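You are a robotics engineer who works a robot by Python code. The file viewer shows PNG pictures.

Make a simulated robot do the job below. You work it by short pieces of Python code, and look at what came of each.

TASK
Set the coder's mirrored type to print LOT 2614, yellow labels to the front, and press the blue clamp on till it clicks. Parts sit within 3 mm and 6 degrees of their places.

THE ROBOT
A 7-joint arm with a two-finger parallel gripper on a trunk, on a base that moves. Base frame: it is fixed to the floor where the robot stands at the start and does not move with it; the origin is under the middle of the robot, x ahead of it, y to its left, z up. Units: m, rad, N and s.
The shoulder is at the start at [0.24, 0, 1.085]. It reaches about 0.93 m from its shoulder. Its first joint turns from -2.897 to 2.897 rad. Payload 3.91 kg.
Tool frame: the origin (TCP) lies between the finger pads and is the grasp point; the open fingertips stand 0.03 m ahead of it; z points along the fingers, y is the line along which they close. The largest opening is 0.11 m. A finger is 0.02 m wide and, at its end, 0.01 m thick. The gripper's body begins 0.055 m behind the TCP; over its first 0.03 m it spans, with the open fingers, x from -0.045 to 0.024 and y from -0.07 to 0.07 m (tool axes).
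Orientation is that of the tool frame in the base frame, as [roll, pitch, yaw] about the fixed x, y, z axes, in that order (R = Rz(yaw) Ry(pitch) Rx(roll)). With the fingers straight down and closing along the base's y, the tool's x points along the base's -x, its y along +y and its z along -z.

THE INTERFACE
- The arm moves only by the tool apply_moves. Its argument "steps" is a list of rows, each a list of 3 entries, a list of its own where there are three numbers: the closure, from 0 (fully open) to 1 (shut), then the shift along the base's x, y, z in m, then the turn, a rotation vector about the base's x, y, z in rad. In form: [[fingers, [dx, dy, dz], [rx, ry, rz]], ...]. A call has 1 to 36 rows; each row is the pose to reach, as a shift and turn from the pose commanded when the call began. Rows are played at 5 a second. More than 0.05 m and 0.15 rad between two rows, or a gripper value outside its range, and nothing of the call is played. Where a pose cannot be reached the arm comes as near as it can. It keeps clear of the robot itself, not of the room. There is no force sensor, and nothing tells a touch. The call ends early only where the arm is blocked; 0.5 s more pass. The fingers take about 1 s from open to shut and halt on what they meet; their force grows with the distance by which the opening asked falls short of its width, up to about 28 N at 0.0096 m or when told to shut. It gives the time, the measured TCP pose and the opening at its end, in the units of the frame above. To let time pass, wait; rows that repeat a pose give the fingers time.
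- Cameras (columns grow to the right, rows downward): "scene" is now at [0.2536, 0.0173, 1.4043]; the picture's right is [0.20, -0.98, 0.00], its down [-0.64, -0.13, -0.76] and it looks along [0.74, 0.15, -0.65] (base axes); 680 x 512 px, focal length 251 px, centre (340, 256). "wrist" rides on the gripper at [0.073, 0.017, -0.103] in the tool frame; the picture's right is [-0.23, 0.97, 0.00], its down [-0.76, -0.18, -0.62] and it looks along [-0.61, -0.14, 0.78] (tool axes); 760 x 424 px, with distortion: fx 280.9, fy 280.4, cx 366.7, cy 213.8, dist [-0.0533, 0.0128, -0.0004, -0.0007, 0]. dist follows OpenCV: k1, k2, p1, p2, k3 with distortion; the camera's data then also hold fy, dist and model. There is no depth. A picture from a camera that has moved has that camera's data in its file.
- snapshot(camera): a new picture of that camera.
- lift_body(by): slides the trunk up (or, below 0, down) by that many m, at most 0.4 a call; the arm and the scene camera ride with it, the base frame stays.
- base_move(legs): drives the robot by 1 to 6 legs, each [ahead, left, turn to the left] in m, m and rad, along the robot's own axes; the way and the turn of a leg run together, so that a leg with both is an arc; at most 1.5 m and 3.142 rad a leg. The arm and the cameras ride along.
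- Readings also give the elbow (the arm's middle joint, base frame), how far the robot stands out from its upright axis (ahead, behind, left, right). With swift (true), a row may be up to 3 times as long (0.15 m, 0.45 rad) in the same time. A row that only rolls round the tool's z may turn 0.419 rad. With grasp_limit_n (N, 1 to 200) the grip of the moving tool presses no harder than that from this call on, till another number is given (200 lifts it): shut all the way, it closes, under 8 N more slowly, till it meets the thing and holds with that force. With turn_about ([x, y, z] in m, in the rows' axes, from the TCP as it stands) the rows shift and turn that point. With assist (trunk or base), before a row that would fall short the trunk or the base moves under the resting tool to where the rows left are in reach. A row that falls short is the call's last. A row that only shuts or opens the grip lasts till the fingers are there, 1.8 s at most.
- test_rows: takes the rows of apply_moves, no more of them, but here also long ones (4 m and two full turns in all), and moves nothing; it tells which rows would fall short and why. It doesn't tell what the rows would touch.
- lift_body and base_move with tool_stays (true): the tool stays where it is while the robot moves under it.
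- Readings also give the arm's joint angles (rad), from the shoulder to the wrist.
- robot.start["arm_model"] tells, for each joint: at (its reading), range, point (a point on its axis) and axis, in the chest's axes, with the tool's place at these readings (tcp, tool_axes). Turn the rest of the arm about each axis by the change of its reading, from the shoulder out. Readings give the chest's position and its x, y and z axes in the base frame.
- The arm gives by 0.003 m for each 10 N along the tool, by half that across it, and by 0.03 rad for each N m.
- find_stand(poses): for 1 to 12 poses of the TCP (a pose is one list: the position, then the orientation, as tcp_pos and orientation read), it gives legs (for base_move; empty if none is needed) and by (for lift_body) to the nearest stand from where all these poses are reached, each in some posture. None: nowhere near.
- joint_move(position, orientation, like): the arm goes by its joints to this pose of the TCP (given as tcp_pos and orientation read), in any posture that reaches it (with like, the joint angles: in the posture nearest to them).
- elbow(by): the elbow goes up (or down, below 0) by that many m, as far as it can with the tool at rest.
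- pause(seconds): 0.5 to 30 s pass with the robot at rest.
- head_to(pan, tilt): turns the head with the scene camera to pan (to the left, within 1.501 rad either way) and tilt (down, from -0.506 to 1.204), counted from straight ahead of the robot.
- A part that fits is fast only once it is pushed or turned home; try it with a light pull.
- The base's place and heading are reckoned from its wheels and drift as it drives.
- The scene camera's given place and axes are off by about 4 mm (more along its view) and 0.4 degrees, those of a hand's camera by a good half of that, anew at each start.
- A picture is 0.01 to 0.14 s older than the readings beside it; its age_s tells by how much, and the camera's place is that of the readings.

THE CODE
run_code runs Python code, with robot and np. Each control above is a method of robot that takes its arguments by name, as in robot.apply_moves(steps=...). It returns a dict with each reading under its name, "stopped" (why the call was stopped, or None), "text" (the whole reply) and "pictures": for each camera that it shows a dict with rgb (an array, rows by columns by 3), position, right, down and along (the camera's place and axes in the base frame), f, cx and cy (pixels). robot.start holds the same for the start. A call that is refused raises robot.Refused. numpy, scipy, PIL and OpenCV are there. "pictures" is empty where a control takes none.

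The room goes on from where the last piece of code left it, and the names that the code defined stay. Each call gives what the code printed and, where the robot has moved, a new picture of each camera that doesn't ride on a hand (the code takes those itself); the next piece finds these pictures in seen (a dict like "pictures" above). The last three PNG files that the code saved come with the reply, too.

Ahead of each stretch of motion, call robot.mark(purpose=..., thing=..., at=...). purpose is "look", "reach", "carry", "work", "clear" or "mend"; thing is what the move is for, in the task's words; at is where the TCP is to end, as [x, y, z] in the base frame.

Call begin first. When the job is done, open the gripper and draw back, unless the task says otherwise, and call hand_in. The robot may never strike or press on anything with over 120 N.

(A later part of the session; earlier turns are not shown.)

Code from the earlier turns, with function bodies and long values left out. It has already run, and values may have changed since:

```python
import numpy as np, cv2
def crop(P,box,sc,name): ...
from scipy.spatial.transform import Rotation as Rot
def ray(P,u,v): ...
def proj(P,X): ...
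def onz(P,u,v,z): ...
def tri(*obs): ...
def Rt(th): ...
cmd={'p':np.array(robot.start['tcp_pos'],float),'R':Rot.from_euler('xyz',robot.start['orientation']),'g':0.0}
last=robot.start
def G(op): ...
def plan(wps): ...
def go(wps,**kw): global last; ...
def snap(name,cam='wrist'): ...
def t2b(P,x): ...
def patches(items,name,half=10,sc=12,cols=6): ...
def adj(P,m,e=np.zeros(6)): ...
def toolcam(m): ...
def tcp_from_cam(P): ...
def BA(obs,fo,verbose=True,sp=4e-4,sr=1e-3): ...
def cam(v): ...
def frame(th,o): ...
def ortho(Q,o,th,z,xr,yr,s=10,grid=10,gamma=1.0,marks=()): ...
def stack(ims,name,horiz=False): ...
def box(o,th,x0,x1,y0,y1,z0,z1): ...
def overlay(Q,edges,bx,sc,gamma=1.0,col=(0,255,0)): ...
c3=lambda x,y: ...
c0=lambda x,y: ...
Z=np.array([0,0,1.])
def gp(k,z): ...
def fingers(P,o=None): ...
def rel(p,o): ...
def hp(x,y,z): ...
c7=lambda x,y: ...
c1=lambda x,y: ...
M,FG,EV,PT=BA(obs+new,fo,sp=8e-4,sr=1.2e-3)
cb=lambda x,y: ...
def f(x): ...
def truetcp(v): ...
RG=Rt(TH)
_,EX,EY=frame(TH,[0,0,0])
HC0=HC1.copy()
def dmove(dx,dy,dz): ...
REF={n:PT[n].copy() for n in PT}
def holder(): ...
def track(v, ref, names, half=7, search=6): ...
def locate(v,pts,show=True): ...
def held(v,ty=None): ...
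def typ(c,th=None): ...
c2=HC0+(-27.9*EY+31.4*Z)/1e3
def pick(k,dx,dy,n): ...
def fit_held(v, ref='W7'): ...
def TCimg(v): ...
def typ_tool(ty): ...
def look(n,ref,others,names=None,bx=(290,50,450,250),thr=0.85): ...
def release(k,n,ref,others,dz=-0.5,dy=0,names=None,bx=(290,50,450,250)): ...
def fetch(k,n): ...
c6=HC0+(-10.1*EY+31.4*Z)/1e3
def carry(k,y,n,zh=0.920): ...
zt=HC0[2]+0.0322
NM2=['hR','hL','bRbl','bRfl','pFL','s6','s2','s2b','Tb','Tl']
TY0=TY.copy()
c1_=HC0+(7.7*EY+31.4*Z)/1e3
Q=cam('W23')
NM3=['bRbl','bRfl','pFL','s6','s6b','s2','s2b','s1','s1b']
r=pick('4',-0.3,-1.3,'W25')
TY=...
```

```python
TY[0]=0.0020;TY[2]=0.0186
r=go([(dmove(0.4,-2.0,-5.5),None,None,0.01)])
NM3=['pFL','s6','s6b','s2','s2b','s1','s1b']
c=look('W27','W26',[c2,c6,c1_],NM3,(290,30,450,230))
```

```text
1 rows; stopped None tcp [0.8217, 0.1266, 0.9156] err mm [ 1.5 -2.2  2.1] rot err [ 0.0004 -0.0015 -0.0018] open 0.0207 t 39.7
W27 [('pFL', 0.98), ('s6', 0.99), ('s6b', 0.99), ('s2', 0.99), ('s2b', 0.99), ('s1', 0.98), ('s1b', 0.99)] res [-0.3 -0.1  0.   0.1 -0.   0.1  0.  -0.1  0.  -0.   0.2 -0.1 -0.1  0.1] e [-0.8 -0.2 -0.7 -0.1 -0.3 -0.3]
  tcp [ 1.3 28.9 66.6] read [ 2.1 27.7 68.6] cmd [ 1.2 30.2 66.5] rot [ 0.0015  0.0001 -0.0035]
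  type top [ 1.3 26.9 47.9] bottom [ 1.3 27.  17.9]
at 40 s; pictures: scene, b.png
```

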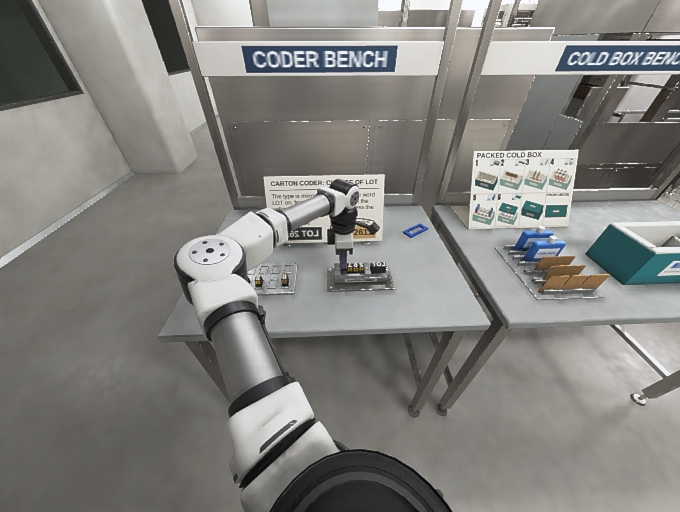

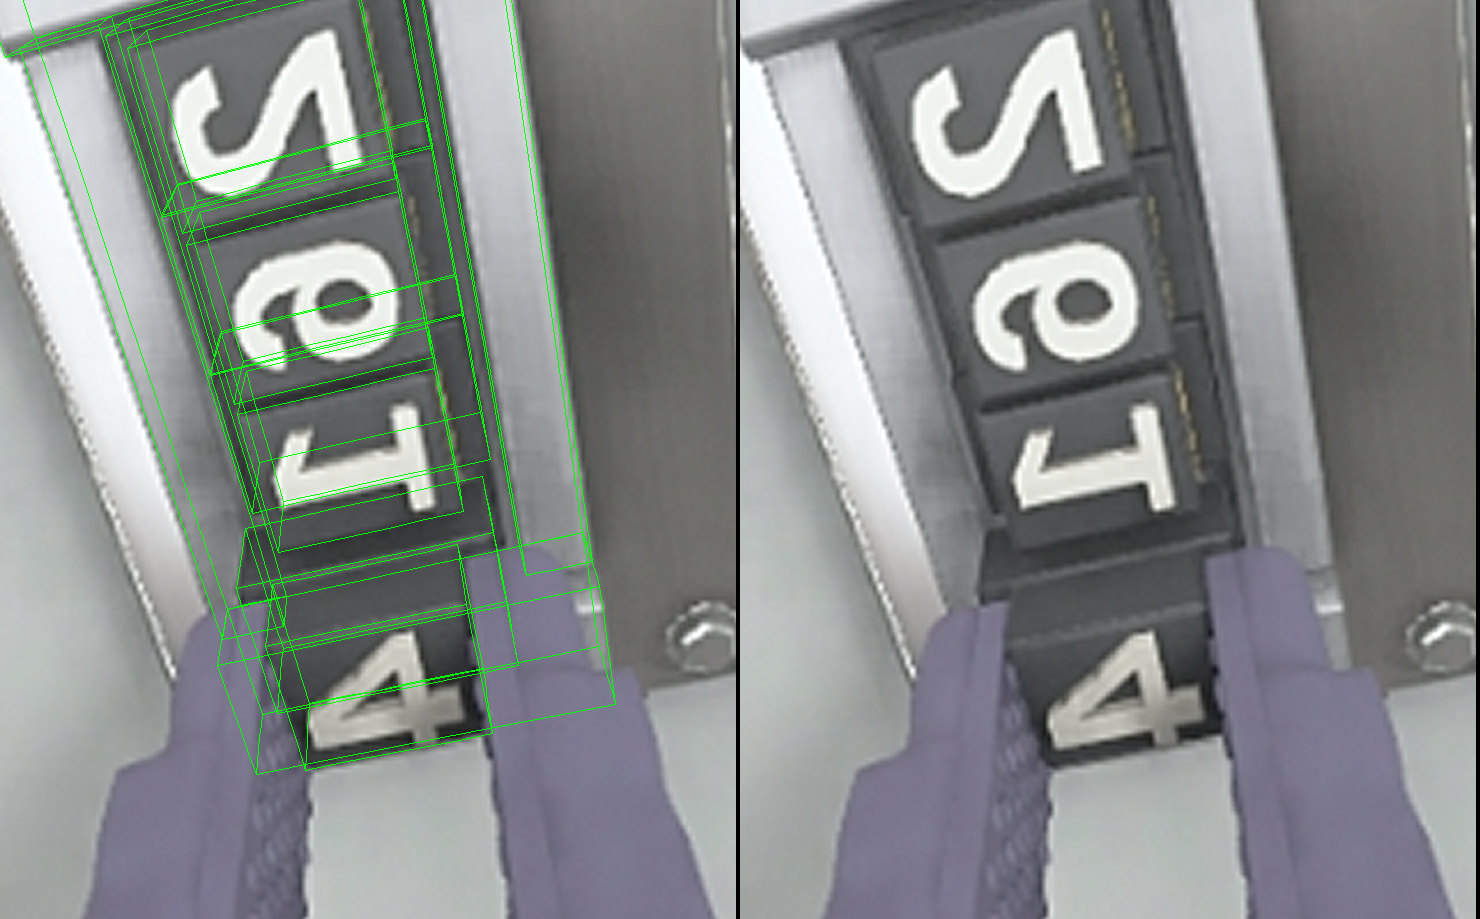

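```python
r=go([(dmove(-0.8,-0.3,-3),None,None,0.01),(dmove(-0.8,-0.3,-7),None,None,0.01)])
c=look('W28','W27',[c2,c6,c1_],NM3,(290,30,450,230))
d=rel(c,HC0)
if abs(d[0])<1.2 and d[2]<43:
    dz=31.0-d[2]-0.3
    r=go([(dmove(-d[0]*0.7,0,dz*0.55),None,None,0.01),(dmove(-d[0]*0.7,0,dz),None,None,0.01)])
    c=look('W29','W28',[c2,c6,c1_],NM3,(290,30,450,230))
```

```text
2 rows; stopped None tcp [0.8199, 0.1278, 0.9078] err mm [ 0.4 -0.5  1.3] rot err [ 0.0004 -0.0015  0.0002] open 0.0207 t 40.5
W28 [('pFL', 0.98), ('s6', 0.99), ('s6b', 0.99), ('s2', 0.99), ('s2b', 1.0), ('s1', 0.99), ('s1b', 0.99)] res [ 0.1 -0.  -0.1  0.1 -0.  -0.1 -0.1  0.2  0.2 -0.  -0.2 -0.   0.1 -0.2] e [-0.5  0.5 -1.2  0.   0.2  0. ]
  tcp [ 0.5 30.1 60.7] read [ 0.7 29.3 60.8] cmd [ 0.4 29.9 59.5] rot [ 0.0014 -0.0022 -0.0026]
  type top [ 0.6 28.1 42.1] bottom [ 0.6 28.1 12.1]
2 rows; stopped None tcp [0.8197, 0.1288, 0.8967] err mm [0.6 0.6 1.6] rot err [ 0.0009 -0.0035  0.0002] open 0.0208 t 41.2
W29 [('pFL', 0.98), ('s6', 0.99), ('s6b', 0.99), ('s2', 0.99), ('s2b', 0.99), ('s1', 0.98), ('s1b', 0.99)] res [-0.1  0.   0.1 -0.   0.2 -0.  -0.1 -0.1 -0.1  0.1  0.1 -0.  -0.   0.2] e [-0.5  0.4  1.   0.  -0.1 -0.1]
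  tcp [-0.6 29.8 50.1] read [ 0.7 30.3 49.7] cmd [-0.  29.9 48.1] rot [ 0.0011 -0.0025 -0.0015]
  type top [-0.5 27.9 31.5] bottom [-0.5 27.9  1.5]
at 41 s; pictures: scene, b.png
```

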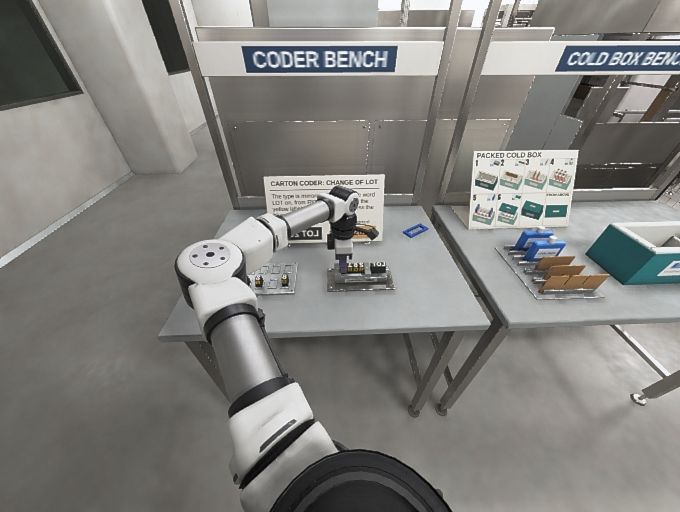

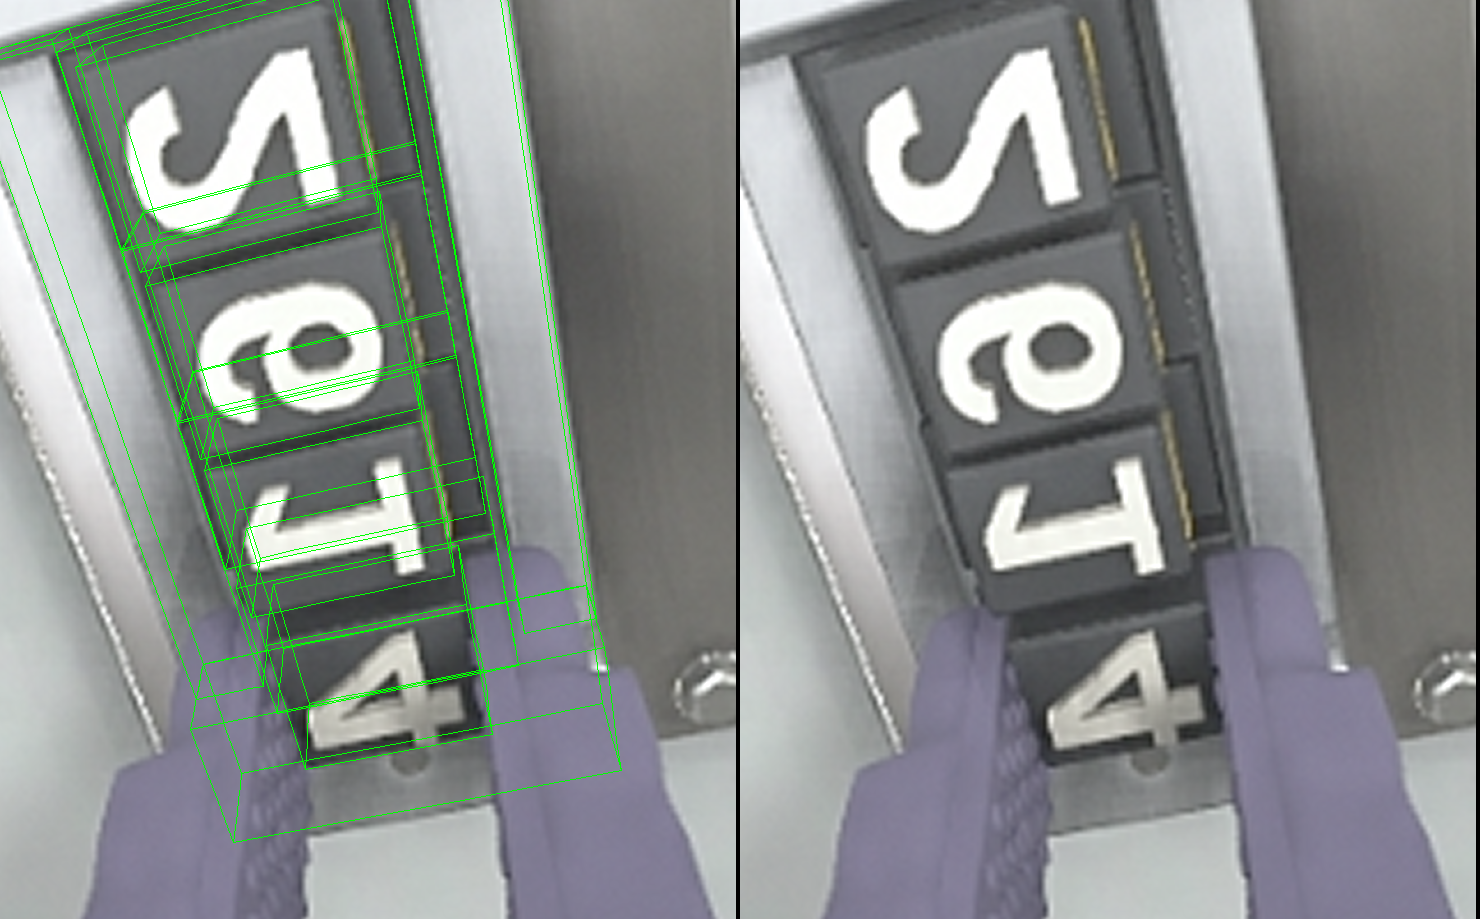

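```python
c4=HC0+(26.4*EY+31.4*Z)/1e3
go([(dmove(0.3,-2.0,0.6),None,None,0.01)])
release('4','W30','W29',[c2,c6,c1_,c4],dz=0,dy=0.3,names=NM3,bx=(290,30,450,230))
S2=snap('S2','scene')
crop(S2,(395,215,437,245),30,'a.png')
cs=[(403.1,232.6),(420.2,223.3),(428.7,228.7),(411.1,237.8)]
for z in(0.825,0.832):
    C=np.array([onz(S2,u,v,z) for u,v in cs]);print(C,C.mean(0),np.linalg.norm(C-np.roll(C,-1,0),axis=1),np.degrees(np.arctan2(*(C[1]-C[0])[1::-1])))
print(proj(S2,[PT['pFL'],PT['hL'],PT['hR'],PT['sgBL'],PT['orBL'],PT['dkBR']]))
patches([(n,S2,*proj(S2,PT[n])[0]) for n in('pFL','O','sgBL','orBL','orTL','dkBL')],'c.png')
```

```text
1 rows; stopped None tcp [0.821, 0.1265, 0.8965] err mm [1.1 0.2 0.8] rot err [ 0.0023 -0.001   0.0002] open 0.021 t 41.8
2 rows; stopped None tcp [0.8203, 0.1263, 0.8968] err mm [ 0.5 -0.3  1.1] rot err [ 0.0036 -0.0018 -0.0028] open 0.034 t 42.8
W30 [('pFL', 0.98), ('s6', 0.99), ('s6b', 0.99), ('s2', 0.99), ('s2b', 0.99), ('s1', 0.98), ('s1b', 0.99)] res [ 0.   0.   0.1 -0.2 -0.1  0.   0.1  0.3 -0.  -0.2 -0.   0.  -0.   0. ] e [-0.6 -0.2 -0.2  0.1  0.1 -0.3]
  tcp [-0.1 27.2 49.1] read [ 0.7 27.8 49.8] cmd [ 0.3 28.2 48.7] rot [ 0.0041 -0.0015 -0.0025]
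[[ 1.1009 -0.0629  0.825 ]
 [ 1.183  -0.1316  0.825 ]
 [ 1.1494 -0.1639  0.825 ]
 [ 1.072  -0.0937  0.825 ]] [ 1.1263 -0.113   0.825 ] [0.1071 0.0466 0.1045 0.0422] -39.90610658003407
[[ 1.0906 -0.0619  0.832 ]
 [ 1.1718 -0.1298  0.832 ]
 [ 1.1386 -0.1617  0.832 ]
 [ 1.0621 -0.0923  0.832 ]] [ 1.1158 -0.1114  0.832 ] [0.1058 0.046  0.1032 0.0417] -39.906106580034056
[[326.8468 288.1146]
 [336.743  266.2979]
 [365.9113 265.4975]
 [269.5714 241.7614]
 [330.6161 236.6442]
 [321.2649 237.1487]]
at 43 s; pictures: scene, b.png, a.png, c.png
```

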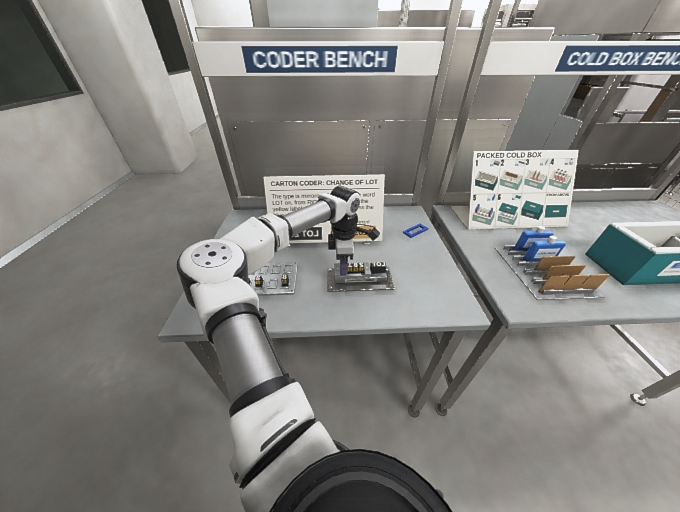

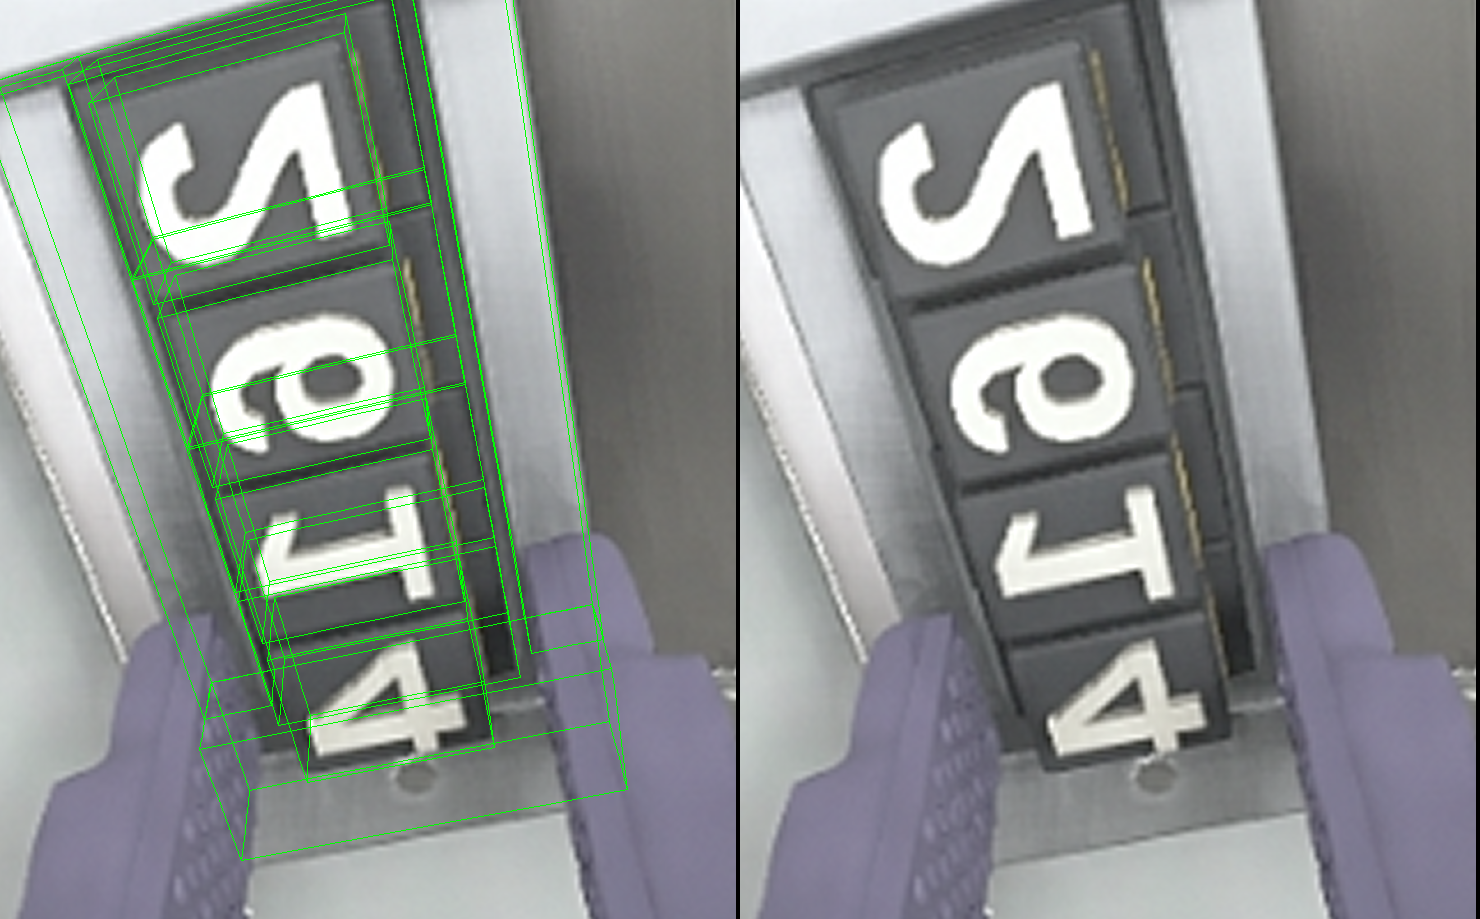

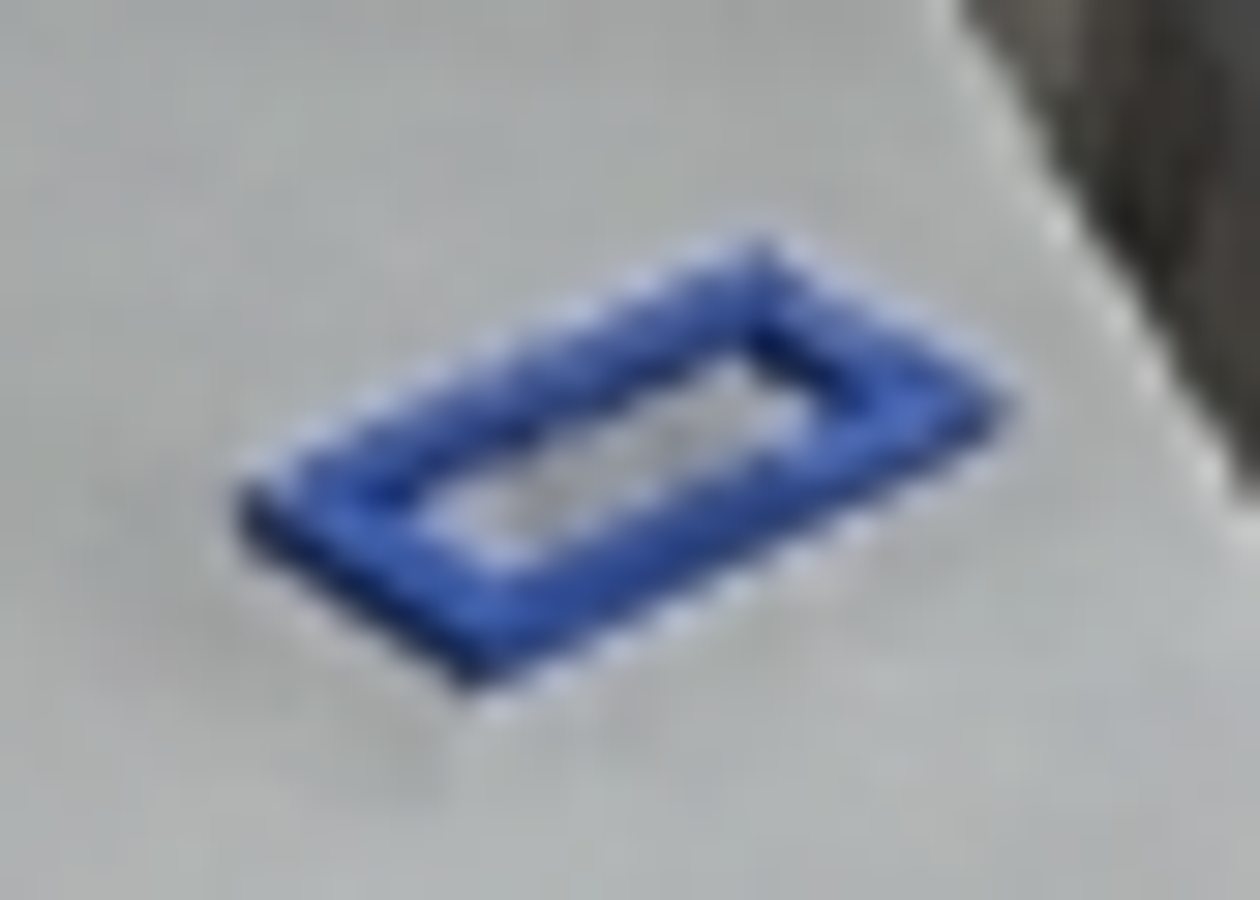

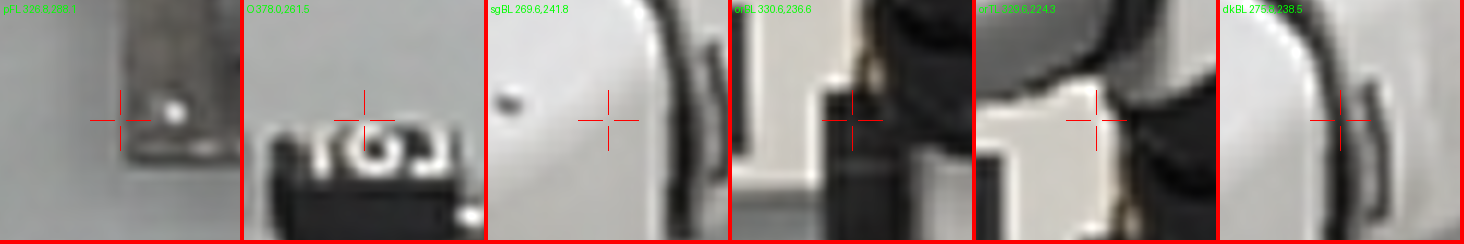

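```python
du=np.array([1.0,2.3])
def sp(u,v,z): return onz(S2,u-du[0],v-du[1],z)
C=np.array([sp(395+x/30,215+y/30,0.830) for x,y in((240,490),(765,240),(1012,400),(470,655))]);CC=C.mean(0);print(C,CC,np.linalg.norm(C-np.roll(C,-1,0),axis=1))
d=C[1]-C[0]+C[2]-C[3];THC=np.arctan2(d[1],d[0])+np.pi/2;print(np.degrees(THC))
n=np.cross(PT['orTL']-PT['orBL'],EY);n/=np.linalg.norm(n)
for u,v in((264,176),(384.5,175),(382,241.5)):
    d=ray(S2,u-du[0],v-du[1]);print('sign',S2['position']+d*((PT['orBL']-S2['position'])@n)/(d@n))
for u,v in((420,206),(233,210),(490,325),(161,336),(433,206)):print('bench',sp(u,v,0.822))
for u,v in((413,412),(441,410)):print('foot',sp(u,v,0.0))
def pose(p,R): return list(map(float,p))+list(map(float,R.as_euler('xyz')))
print(robot.find_stand(poses=[pose([CC[0],CC[1],0.853],Rt(THC)),pose([CC[0],CC[1],0.93],Rt(THC)),pose(hp(0,0,0.89),RG),pose(hp(0,0,0.95),RG)])['text'])
print(last['text'])
crop(S2,(370,100,500,260),7,'a.png')
```

```text
[[ 1.1176 -0.0575  0.83  ]
 [ 1.1946 -0.1281  0.83  ]
 [ 1.1606 -0.1596  0.83  ]
 [ 1.0856 -0.0874  0.83  ]] [ 1.1396 -0.1081  0.83  ] [0.1044 0.0464 0.1041 0.0438]
46.776194810057106
sign [1.0397 0.457  1.0464]
sign [1.1459 0.0421 1.0418]
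sign [1.0293 0.0194 0.8325]
bench [ 1.3571 -0.1326  0.822 ]
bench [1.1459 0.7064 0.822 ]
bench [ 0.7248 -0.2984  0.822 ]
bench [0.5147 0.5517 0.822 ]
bench [ 1.3695 -0.1922  0.822 ]
foot [ 0.7663 -0.245   0.    ]
foot [ 0.8041 -0.3833  0.    ]
legs: [[0.375, -0.075, 0.0]]
by: 0.0
clock: 42.8
tcp_pos: [0.8203, 0.1263, 0.8968]
orientation: [-3.139, 0.003, -1.317]
opening: 0.034
joint angles: [-0.911, 1.721, 1.703, 1.412, 1.405, 1.466, 0.834]
elbow: [0.4852, 0.2644, 1.135]
joints allow a turn about the tool's z of: [2.094, -4.014]
trunk travel left (down, up): [-0.6, 0.082]
robot x, y, heading: [0.0021, 0.0014, 0.001]
stands out: [0.88, 0.34, 0.34, 0.34]
chest position: [0.1401, 0.0006, 1.0842]
chest axes: [[1.0, -0.0001, 0.0], [0.0001, 1.0, 0.0], [0.0, 0.0, 1.0]]
head pan, tilt: [0.204, 0.712]
at 43 s; pictures: scene, a.png
```

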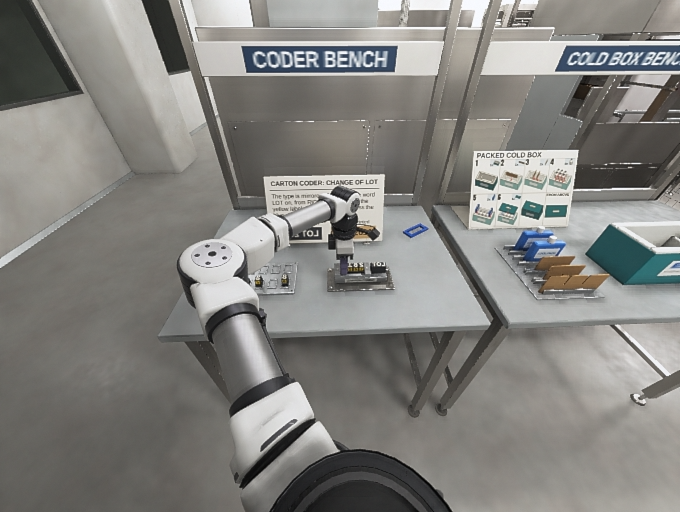

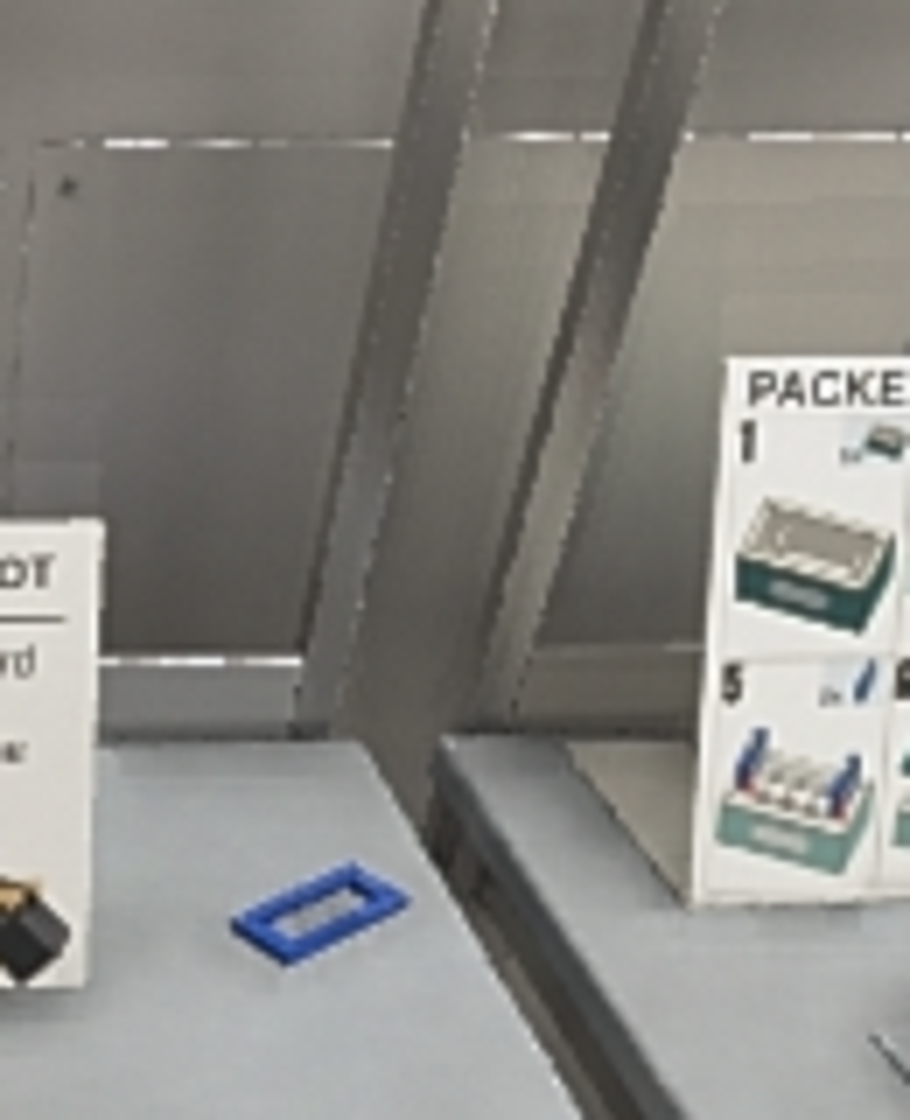

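```python
B=np.array([0.25,-0.03,0]);RC=Rt(THC)
def test(wps):
    rows=[[cmd['g'],(np.array(q)-cmd['p']).tolist(),(Q*cmd['R'].inv()).as_rotvec().tolist()] for q,Q in wps]
    print(robot.test_rows(steps=rows)['text'])
cz=lambda z:np.array([CC[0],CC[1],z])
test([(hp(0,28,0.93),RG),(cz(0.96)-B,RC),(cz(0.85)-B,RC),(cz(0.85)-B+[0.025,0,0],RC),(cz(0.94)-B,RC),(hp(0,0,0.95)-B,RG),(hp(0,0,0.88)-B,RG),(hp(0,0,0.98)-B,RG)])
```

```text
every row is in reach
at 43 s; pictures: scene
```

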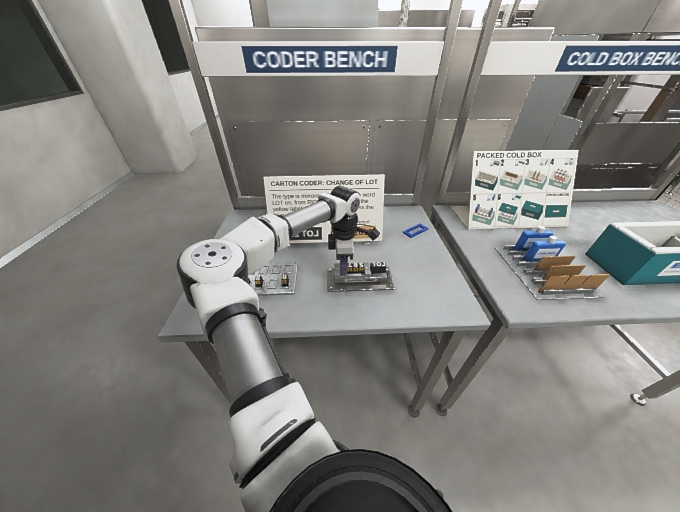

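```python
p=cmd['p'].copy();h=cz(0.935)-B+[-0.003,-0.003,0]
robot.mark(purpose='clear',thing='type 4',at=(p+0.03*Z).tolist())
go([(p+0.018*Z,None,None,0.02),(p+0.036*Z-0.005*EY,None,G(0.04),0.04)])
robot.mark(purpose='reach',thing='blue clamp',at=cz(0.855).tolist())
go([(p+0.048*Z-0.035*EY,None,G(0.05),0.045),(h,RC,G(0.075),0.048)])
r=robot.base_move(legs=[[0.25,-0.03,0.0]]);last=r;print(r['text'])
cmd['p']=np.array(r['tcp_pos']);cmd['R']=Rot.from_euler('xyz',r['orientation'])
W31=snap('W31');crop(W31,(0,0,760,424),2,'a.png')
```

```text
2 rows; stopped None tcp [0.8226, 0.1218, 0.9322] err mm [1.5 0.  0.5] rot err [ 0.0036 -0.0018 -0.0028] open 0.0399 t 43.8
5 rows; stopped None tcp [0.8838, -0.0833, 0.9354] err mm [-2.8 -2.2  0.4] rot err [0.0009 0.0019 0.0014] open 0.0749 t 45.4
clock: 47.6
tcp_pos: [1.1255, -0.1176, 0.9351]
orientation: [-3.141, 0.003, -0.763]
opening: 0.0749
joint angles: [-0.412, 1.763, 1.723, 1.096, 1.33, 1.529, 0.094]
elbow: [0.8232, 0.0789, 1.1488]
trunk travel left (down, up): [-0.599, 0.083]
robot x, y, heading: [0.2435, -0.029, -0.008]
stands out: [0.946, 0.34, 0.34, 0.34]
chest position: [0.3824, -0.0289, 1.0849]
chest axes: [[1.0, -0.0053, 0.0003], [0.0053, 1.0, 0.0], [-0.0003, 0.0, 1.0]]
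head pan, tilt: [0.204, 0.712]
at 48 s; pictures: scene, a.png
```

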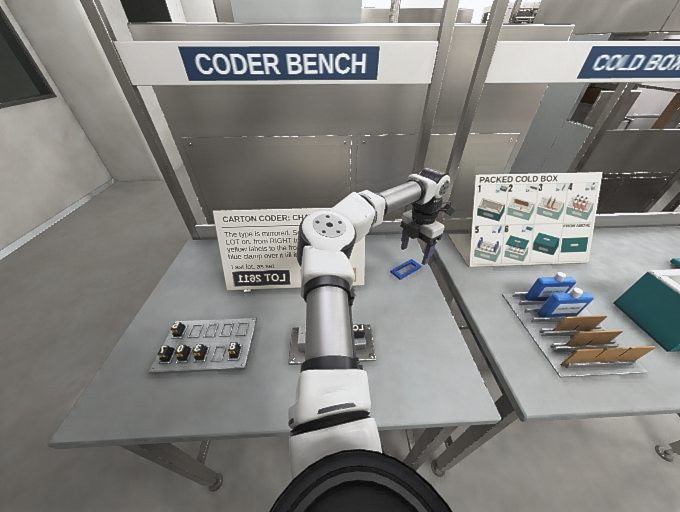

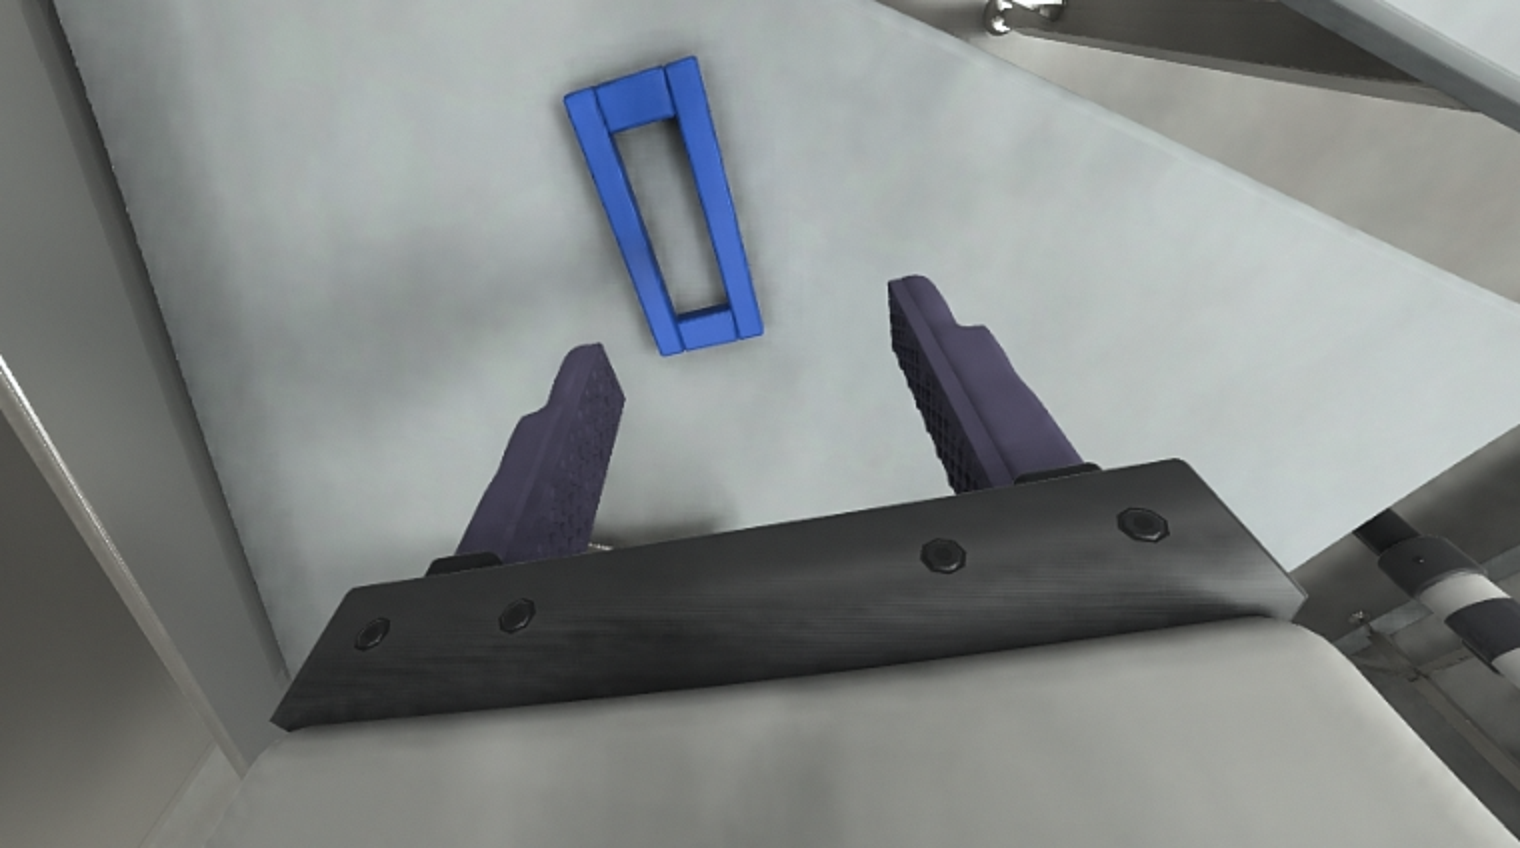

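```python
Q=cam('W31')
for z in(0.828,0.832):
    C=np.array([onz(Q,u/2,v/2,z) for u,v in((564,96),(696,56),(764,333),(662,356))]);print(C,C.mean(0),np.linalg.norm(C-np.roll(C,-1,0),axis=1))
d=C[3]-C[0]+C[2]-C[1];THC=np.arctan2(-d[0],d[1]);print(np.degrees(THC));CC=C.mean(0)
ortho(Q,CC,THC,0.832,(-32,32),(-65,65),s=11).save('a.png')
overlay(Q,[],(265,15,400,190),7).save('b.png')
S3=snap('S3','scene');crop(S3,(380,245,435,290),22,'c.png')
```

```text
[[ 1.2018 -0.1264  0.828 ]
 [ 1.1709 -0.1598  0.828 ]
 [ 1.0953 -0.0893  0.828 ]
 [ 1.126  -0.0556  0.828 ]] [ 1.1485 -0.1078  0.828 ] [0.0455 0.1034 0.0456 0.1037]
[[ 1.2012 -0.1275  0.832 ]
 [ 1.1709 -0.1602  0.832 ]
 [ 1.0967 -0.091   0.832 ]
 [ 1.1269 -0.058   0.832 ]] [ 1.1489 -0.1092  0.832 ] [0.0446 0.1014 0.0447 0.1017]
46.98084968211049
at 48 s; pictures: a.png, b.png, c.png
```

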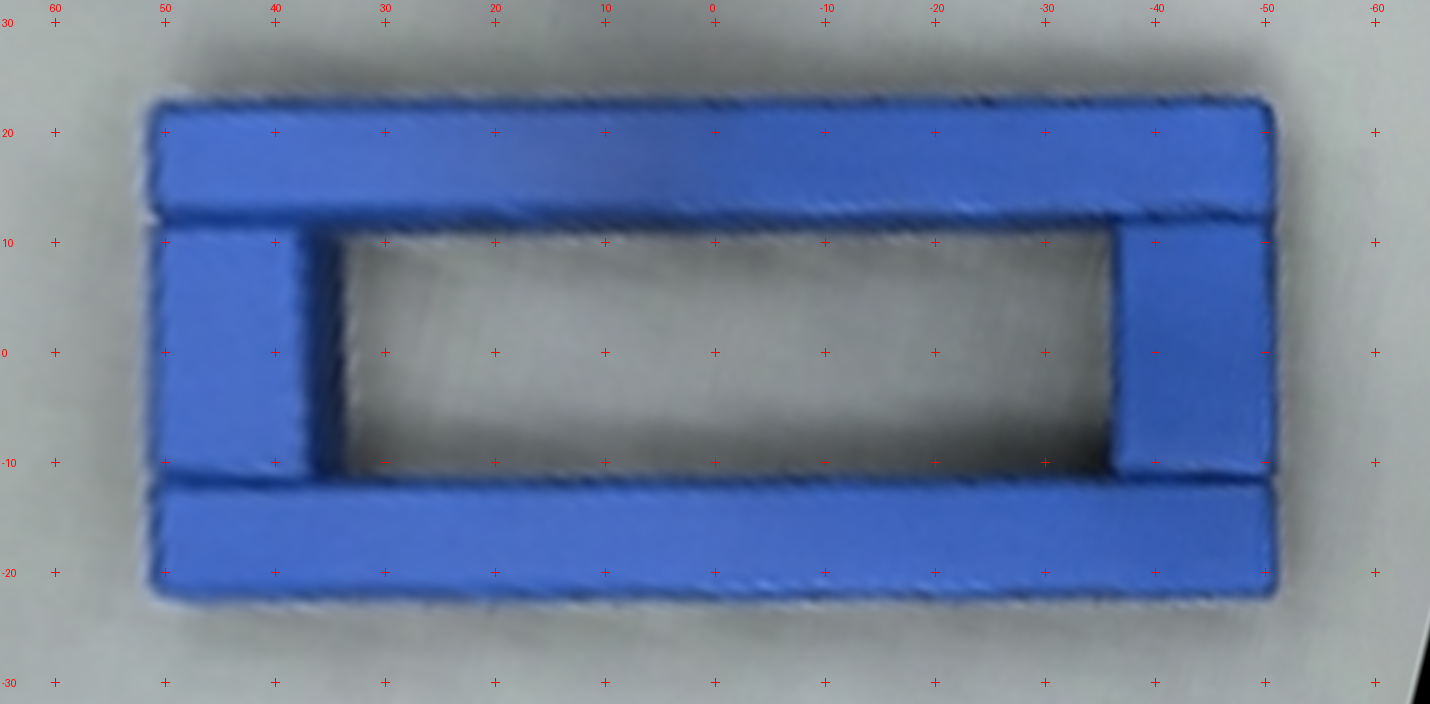

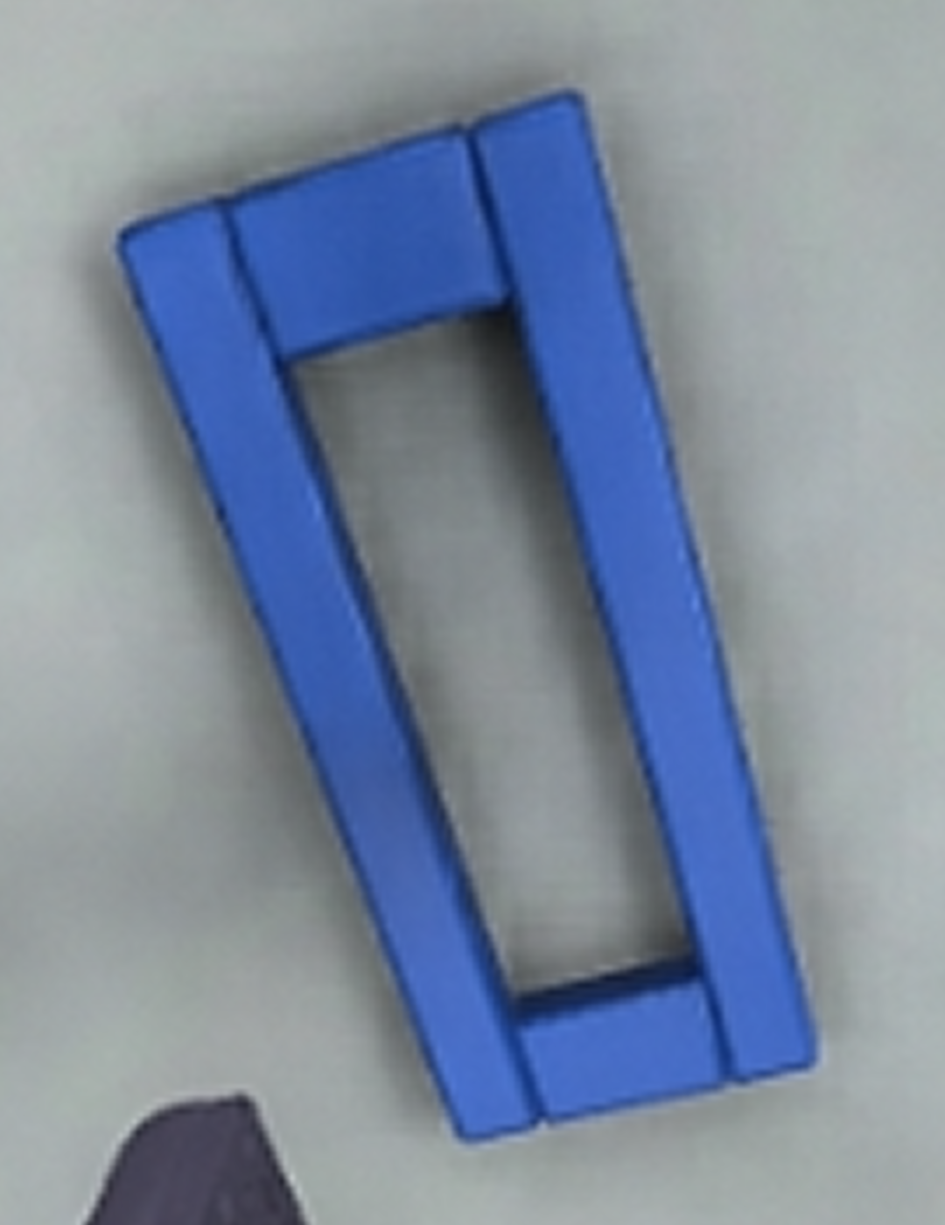

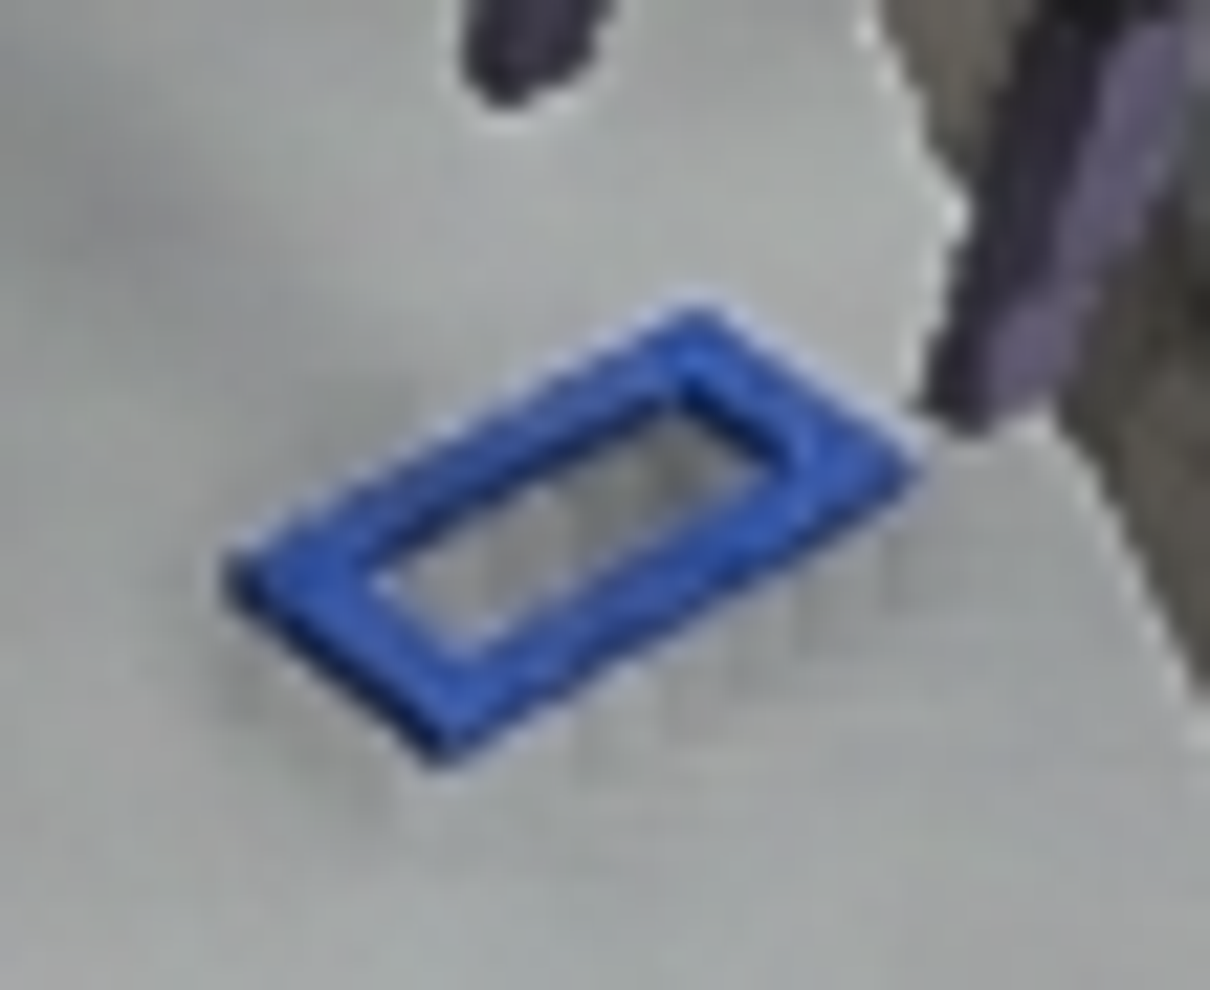

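```python
THC=np.radians(47.15);RC=Rt(THC);_,CX,CY=frame(THC,[0,0,0]);CC=np.array([1.1485,-0.1078,0.828])+0.0002*CX+0.0003*CY
def relc(p,o=None): d=np.array(p)-(CC if o is None else o);return np.round(np.array([d@CX,d@CY,d[2]])*1e3,1)
robot.mark(purpose='reach',thing='blue clamp',at=cz(0.853).tolist())
go([(cz(0.90)-0.003*CX,RC,G(0.07),0.045),(cz(0.872),None,G(0.064),0.02)])
W32=snap('W32');print(relc(tcp_from_cam(W32)[0]),relc(W32['tcp']),relc(cmd['p']),last['elbow'])
overlay(cam('W32'),[],(260,20,470,250),5.5).save('b.png')
ortho(cam('W32'),CC,THC,0.828,(-32,32),(-65,65),s=11).save('a.png')
```

```text
3 rows; stopped None tcp [1.1468, -0.1085, 0.8714] err mm [-1.6 -1.1 -0.6] rot err [ 0.0019 -0.0018 -0.0001] open 0.0641 t 48.7
[-1.5  0.6 43.2] [-1.9  0.5 43.4] [ 0.  0. 44.] [0.8339, 0.0661, 1.1092]
at 49 s; pictures: scene, b.png, a.png
```

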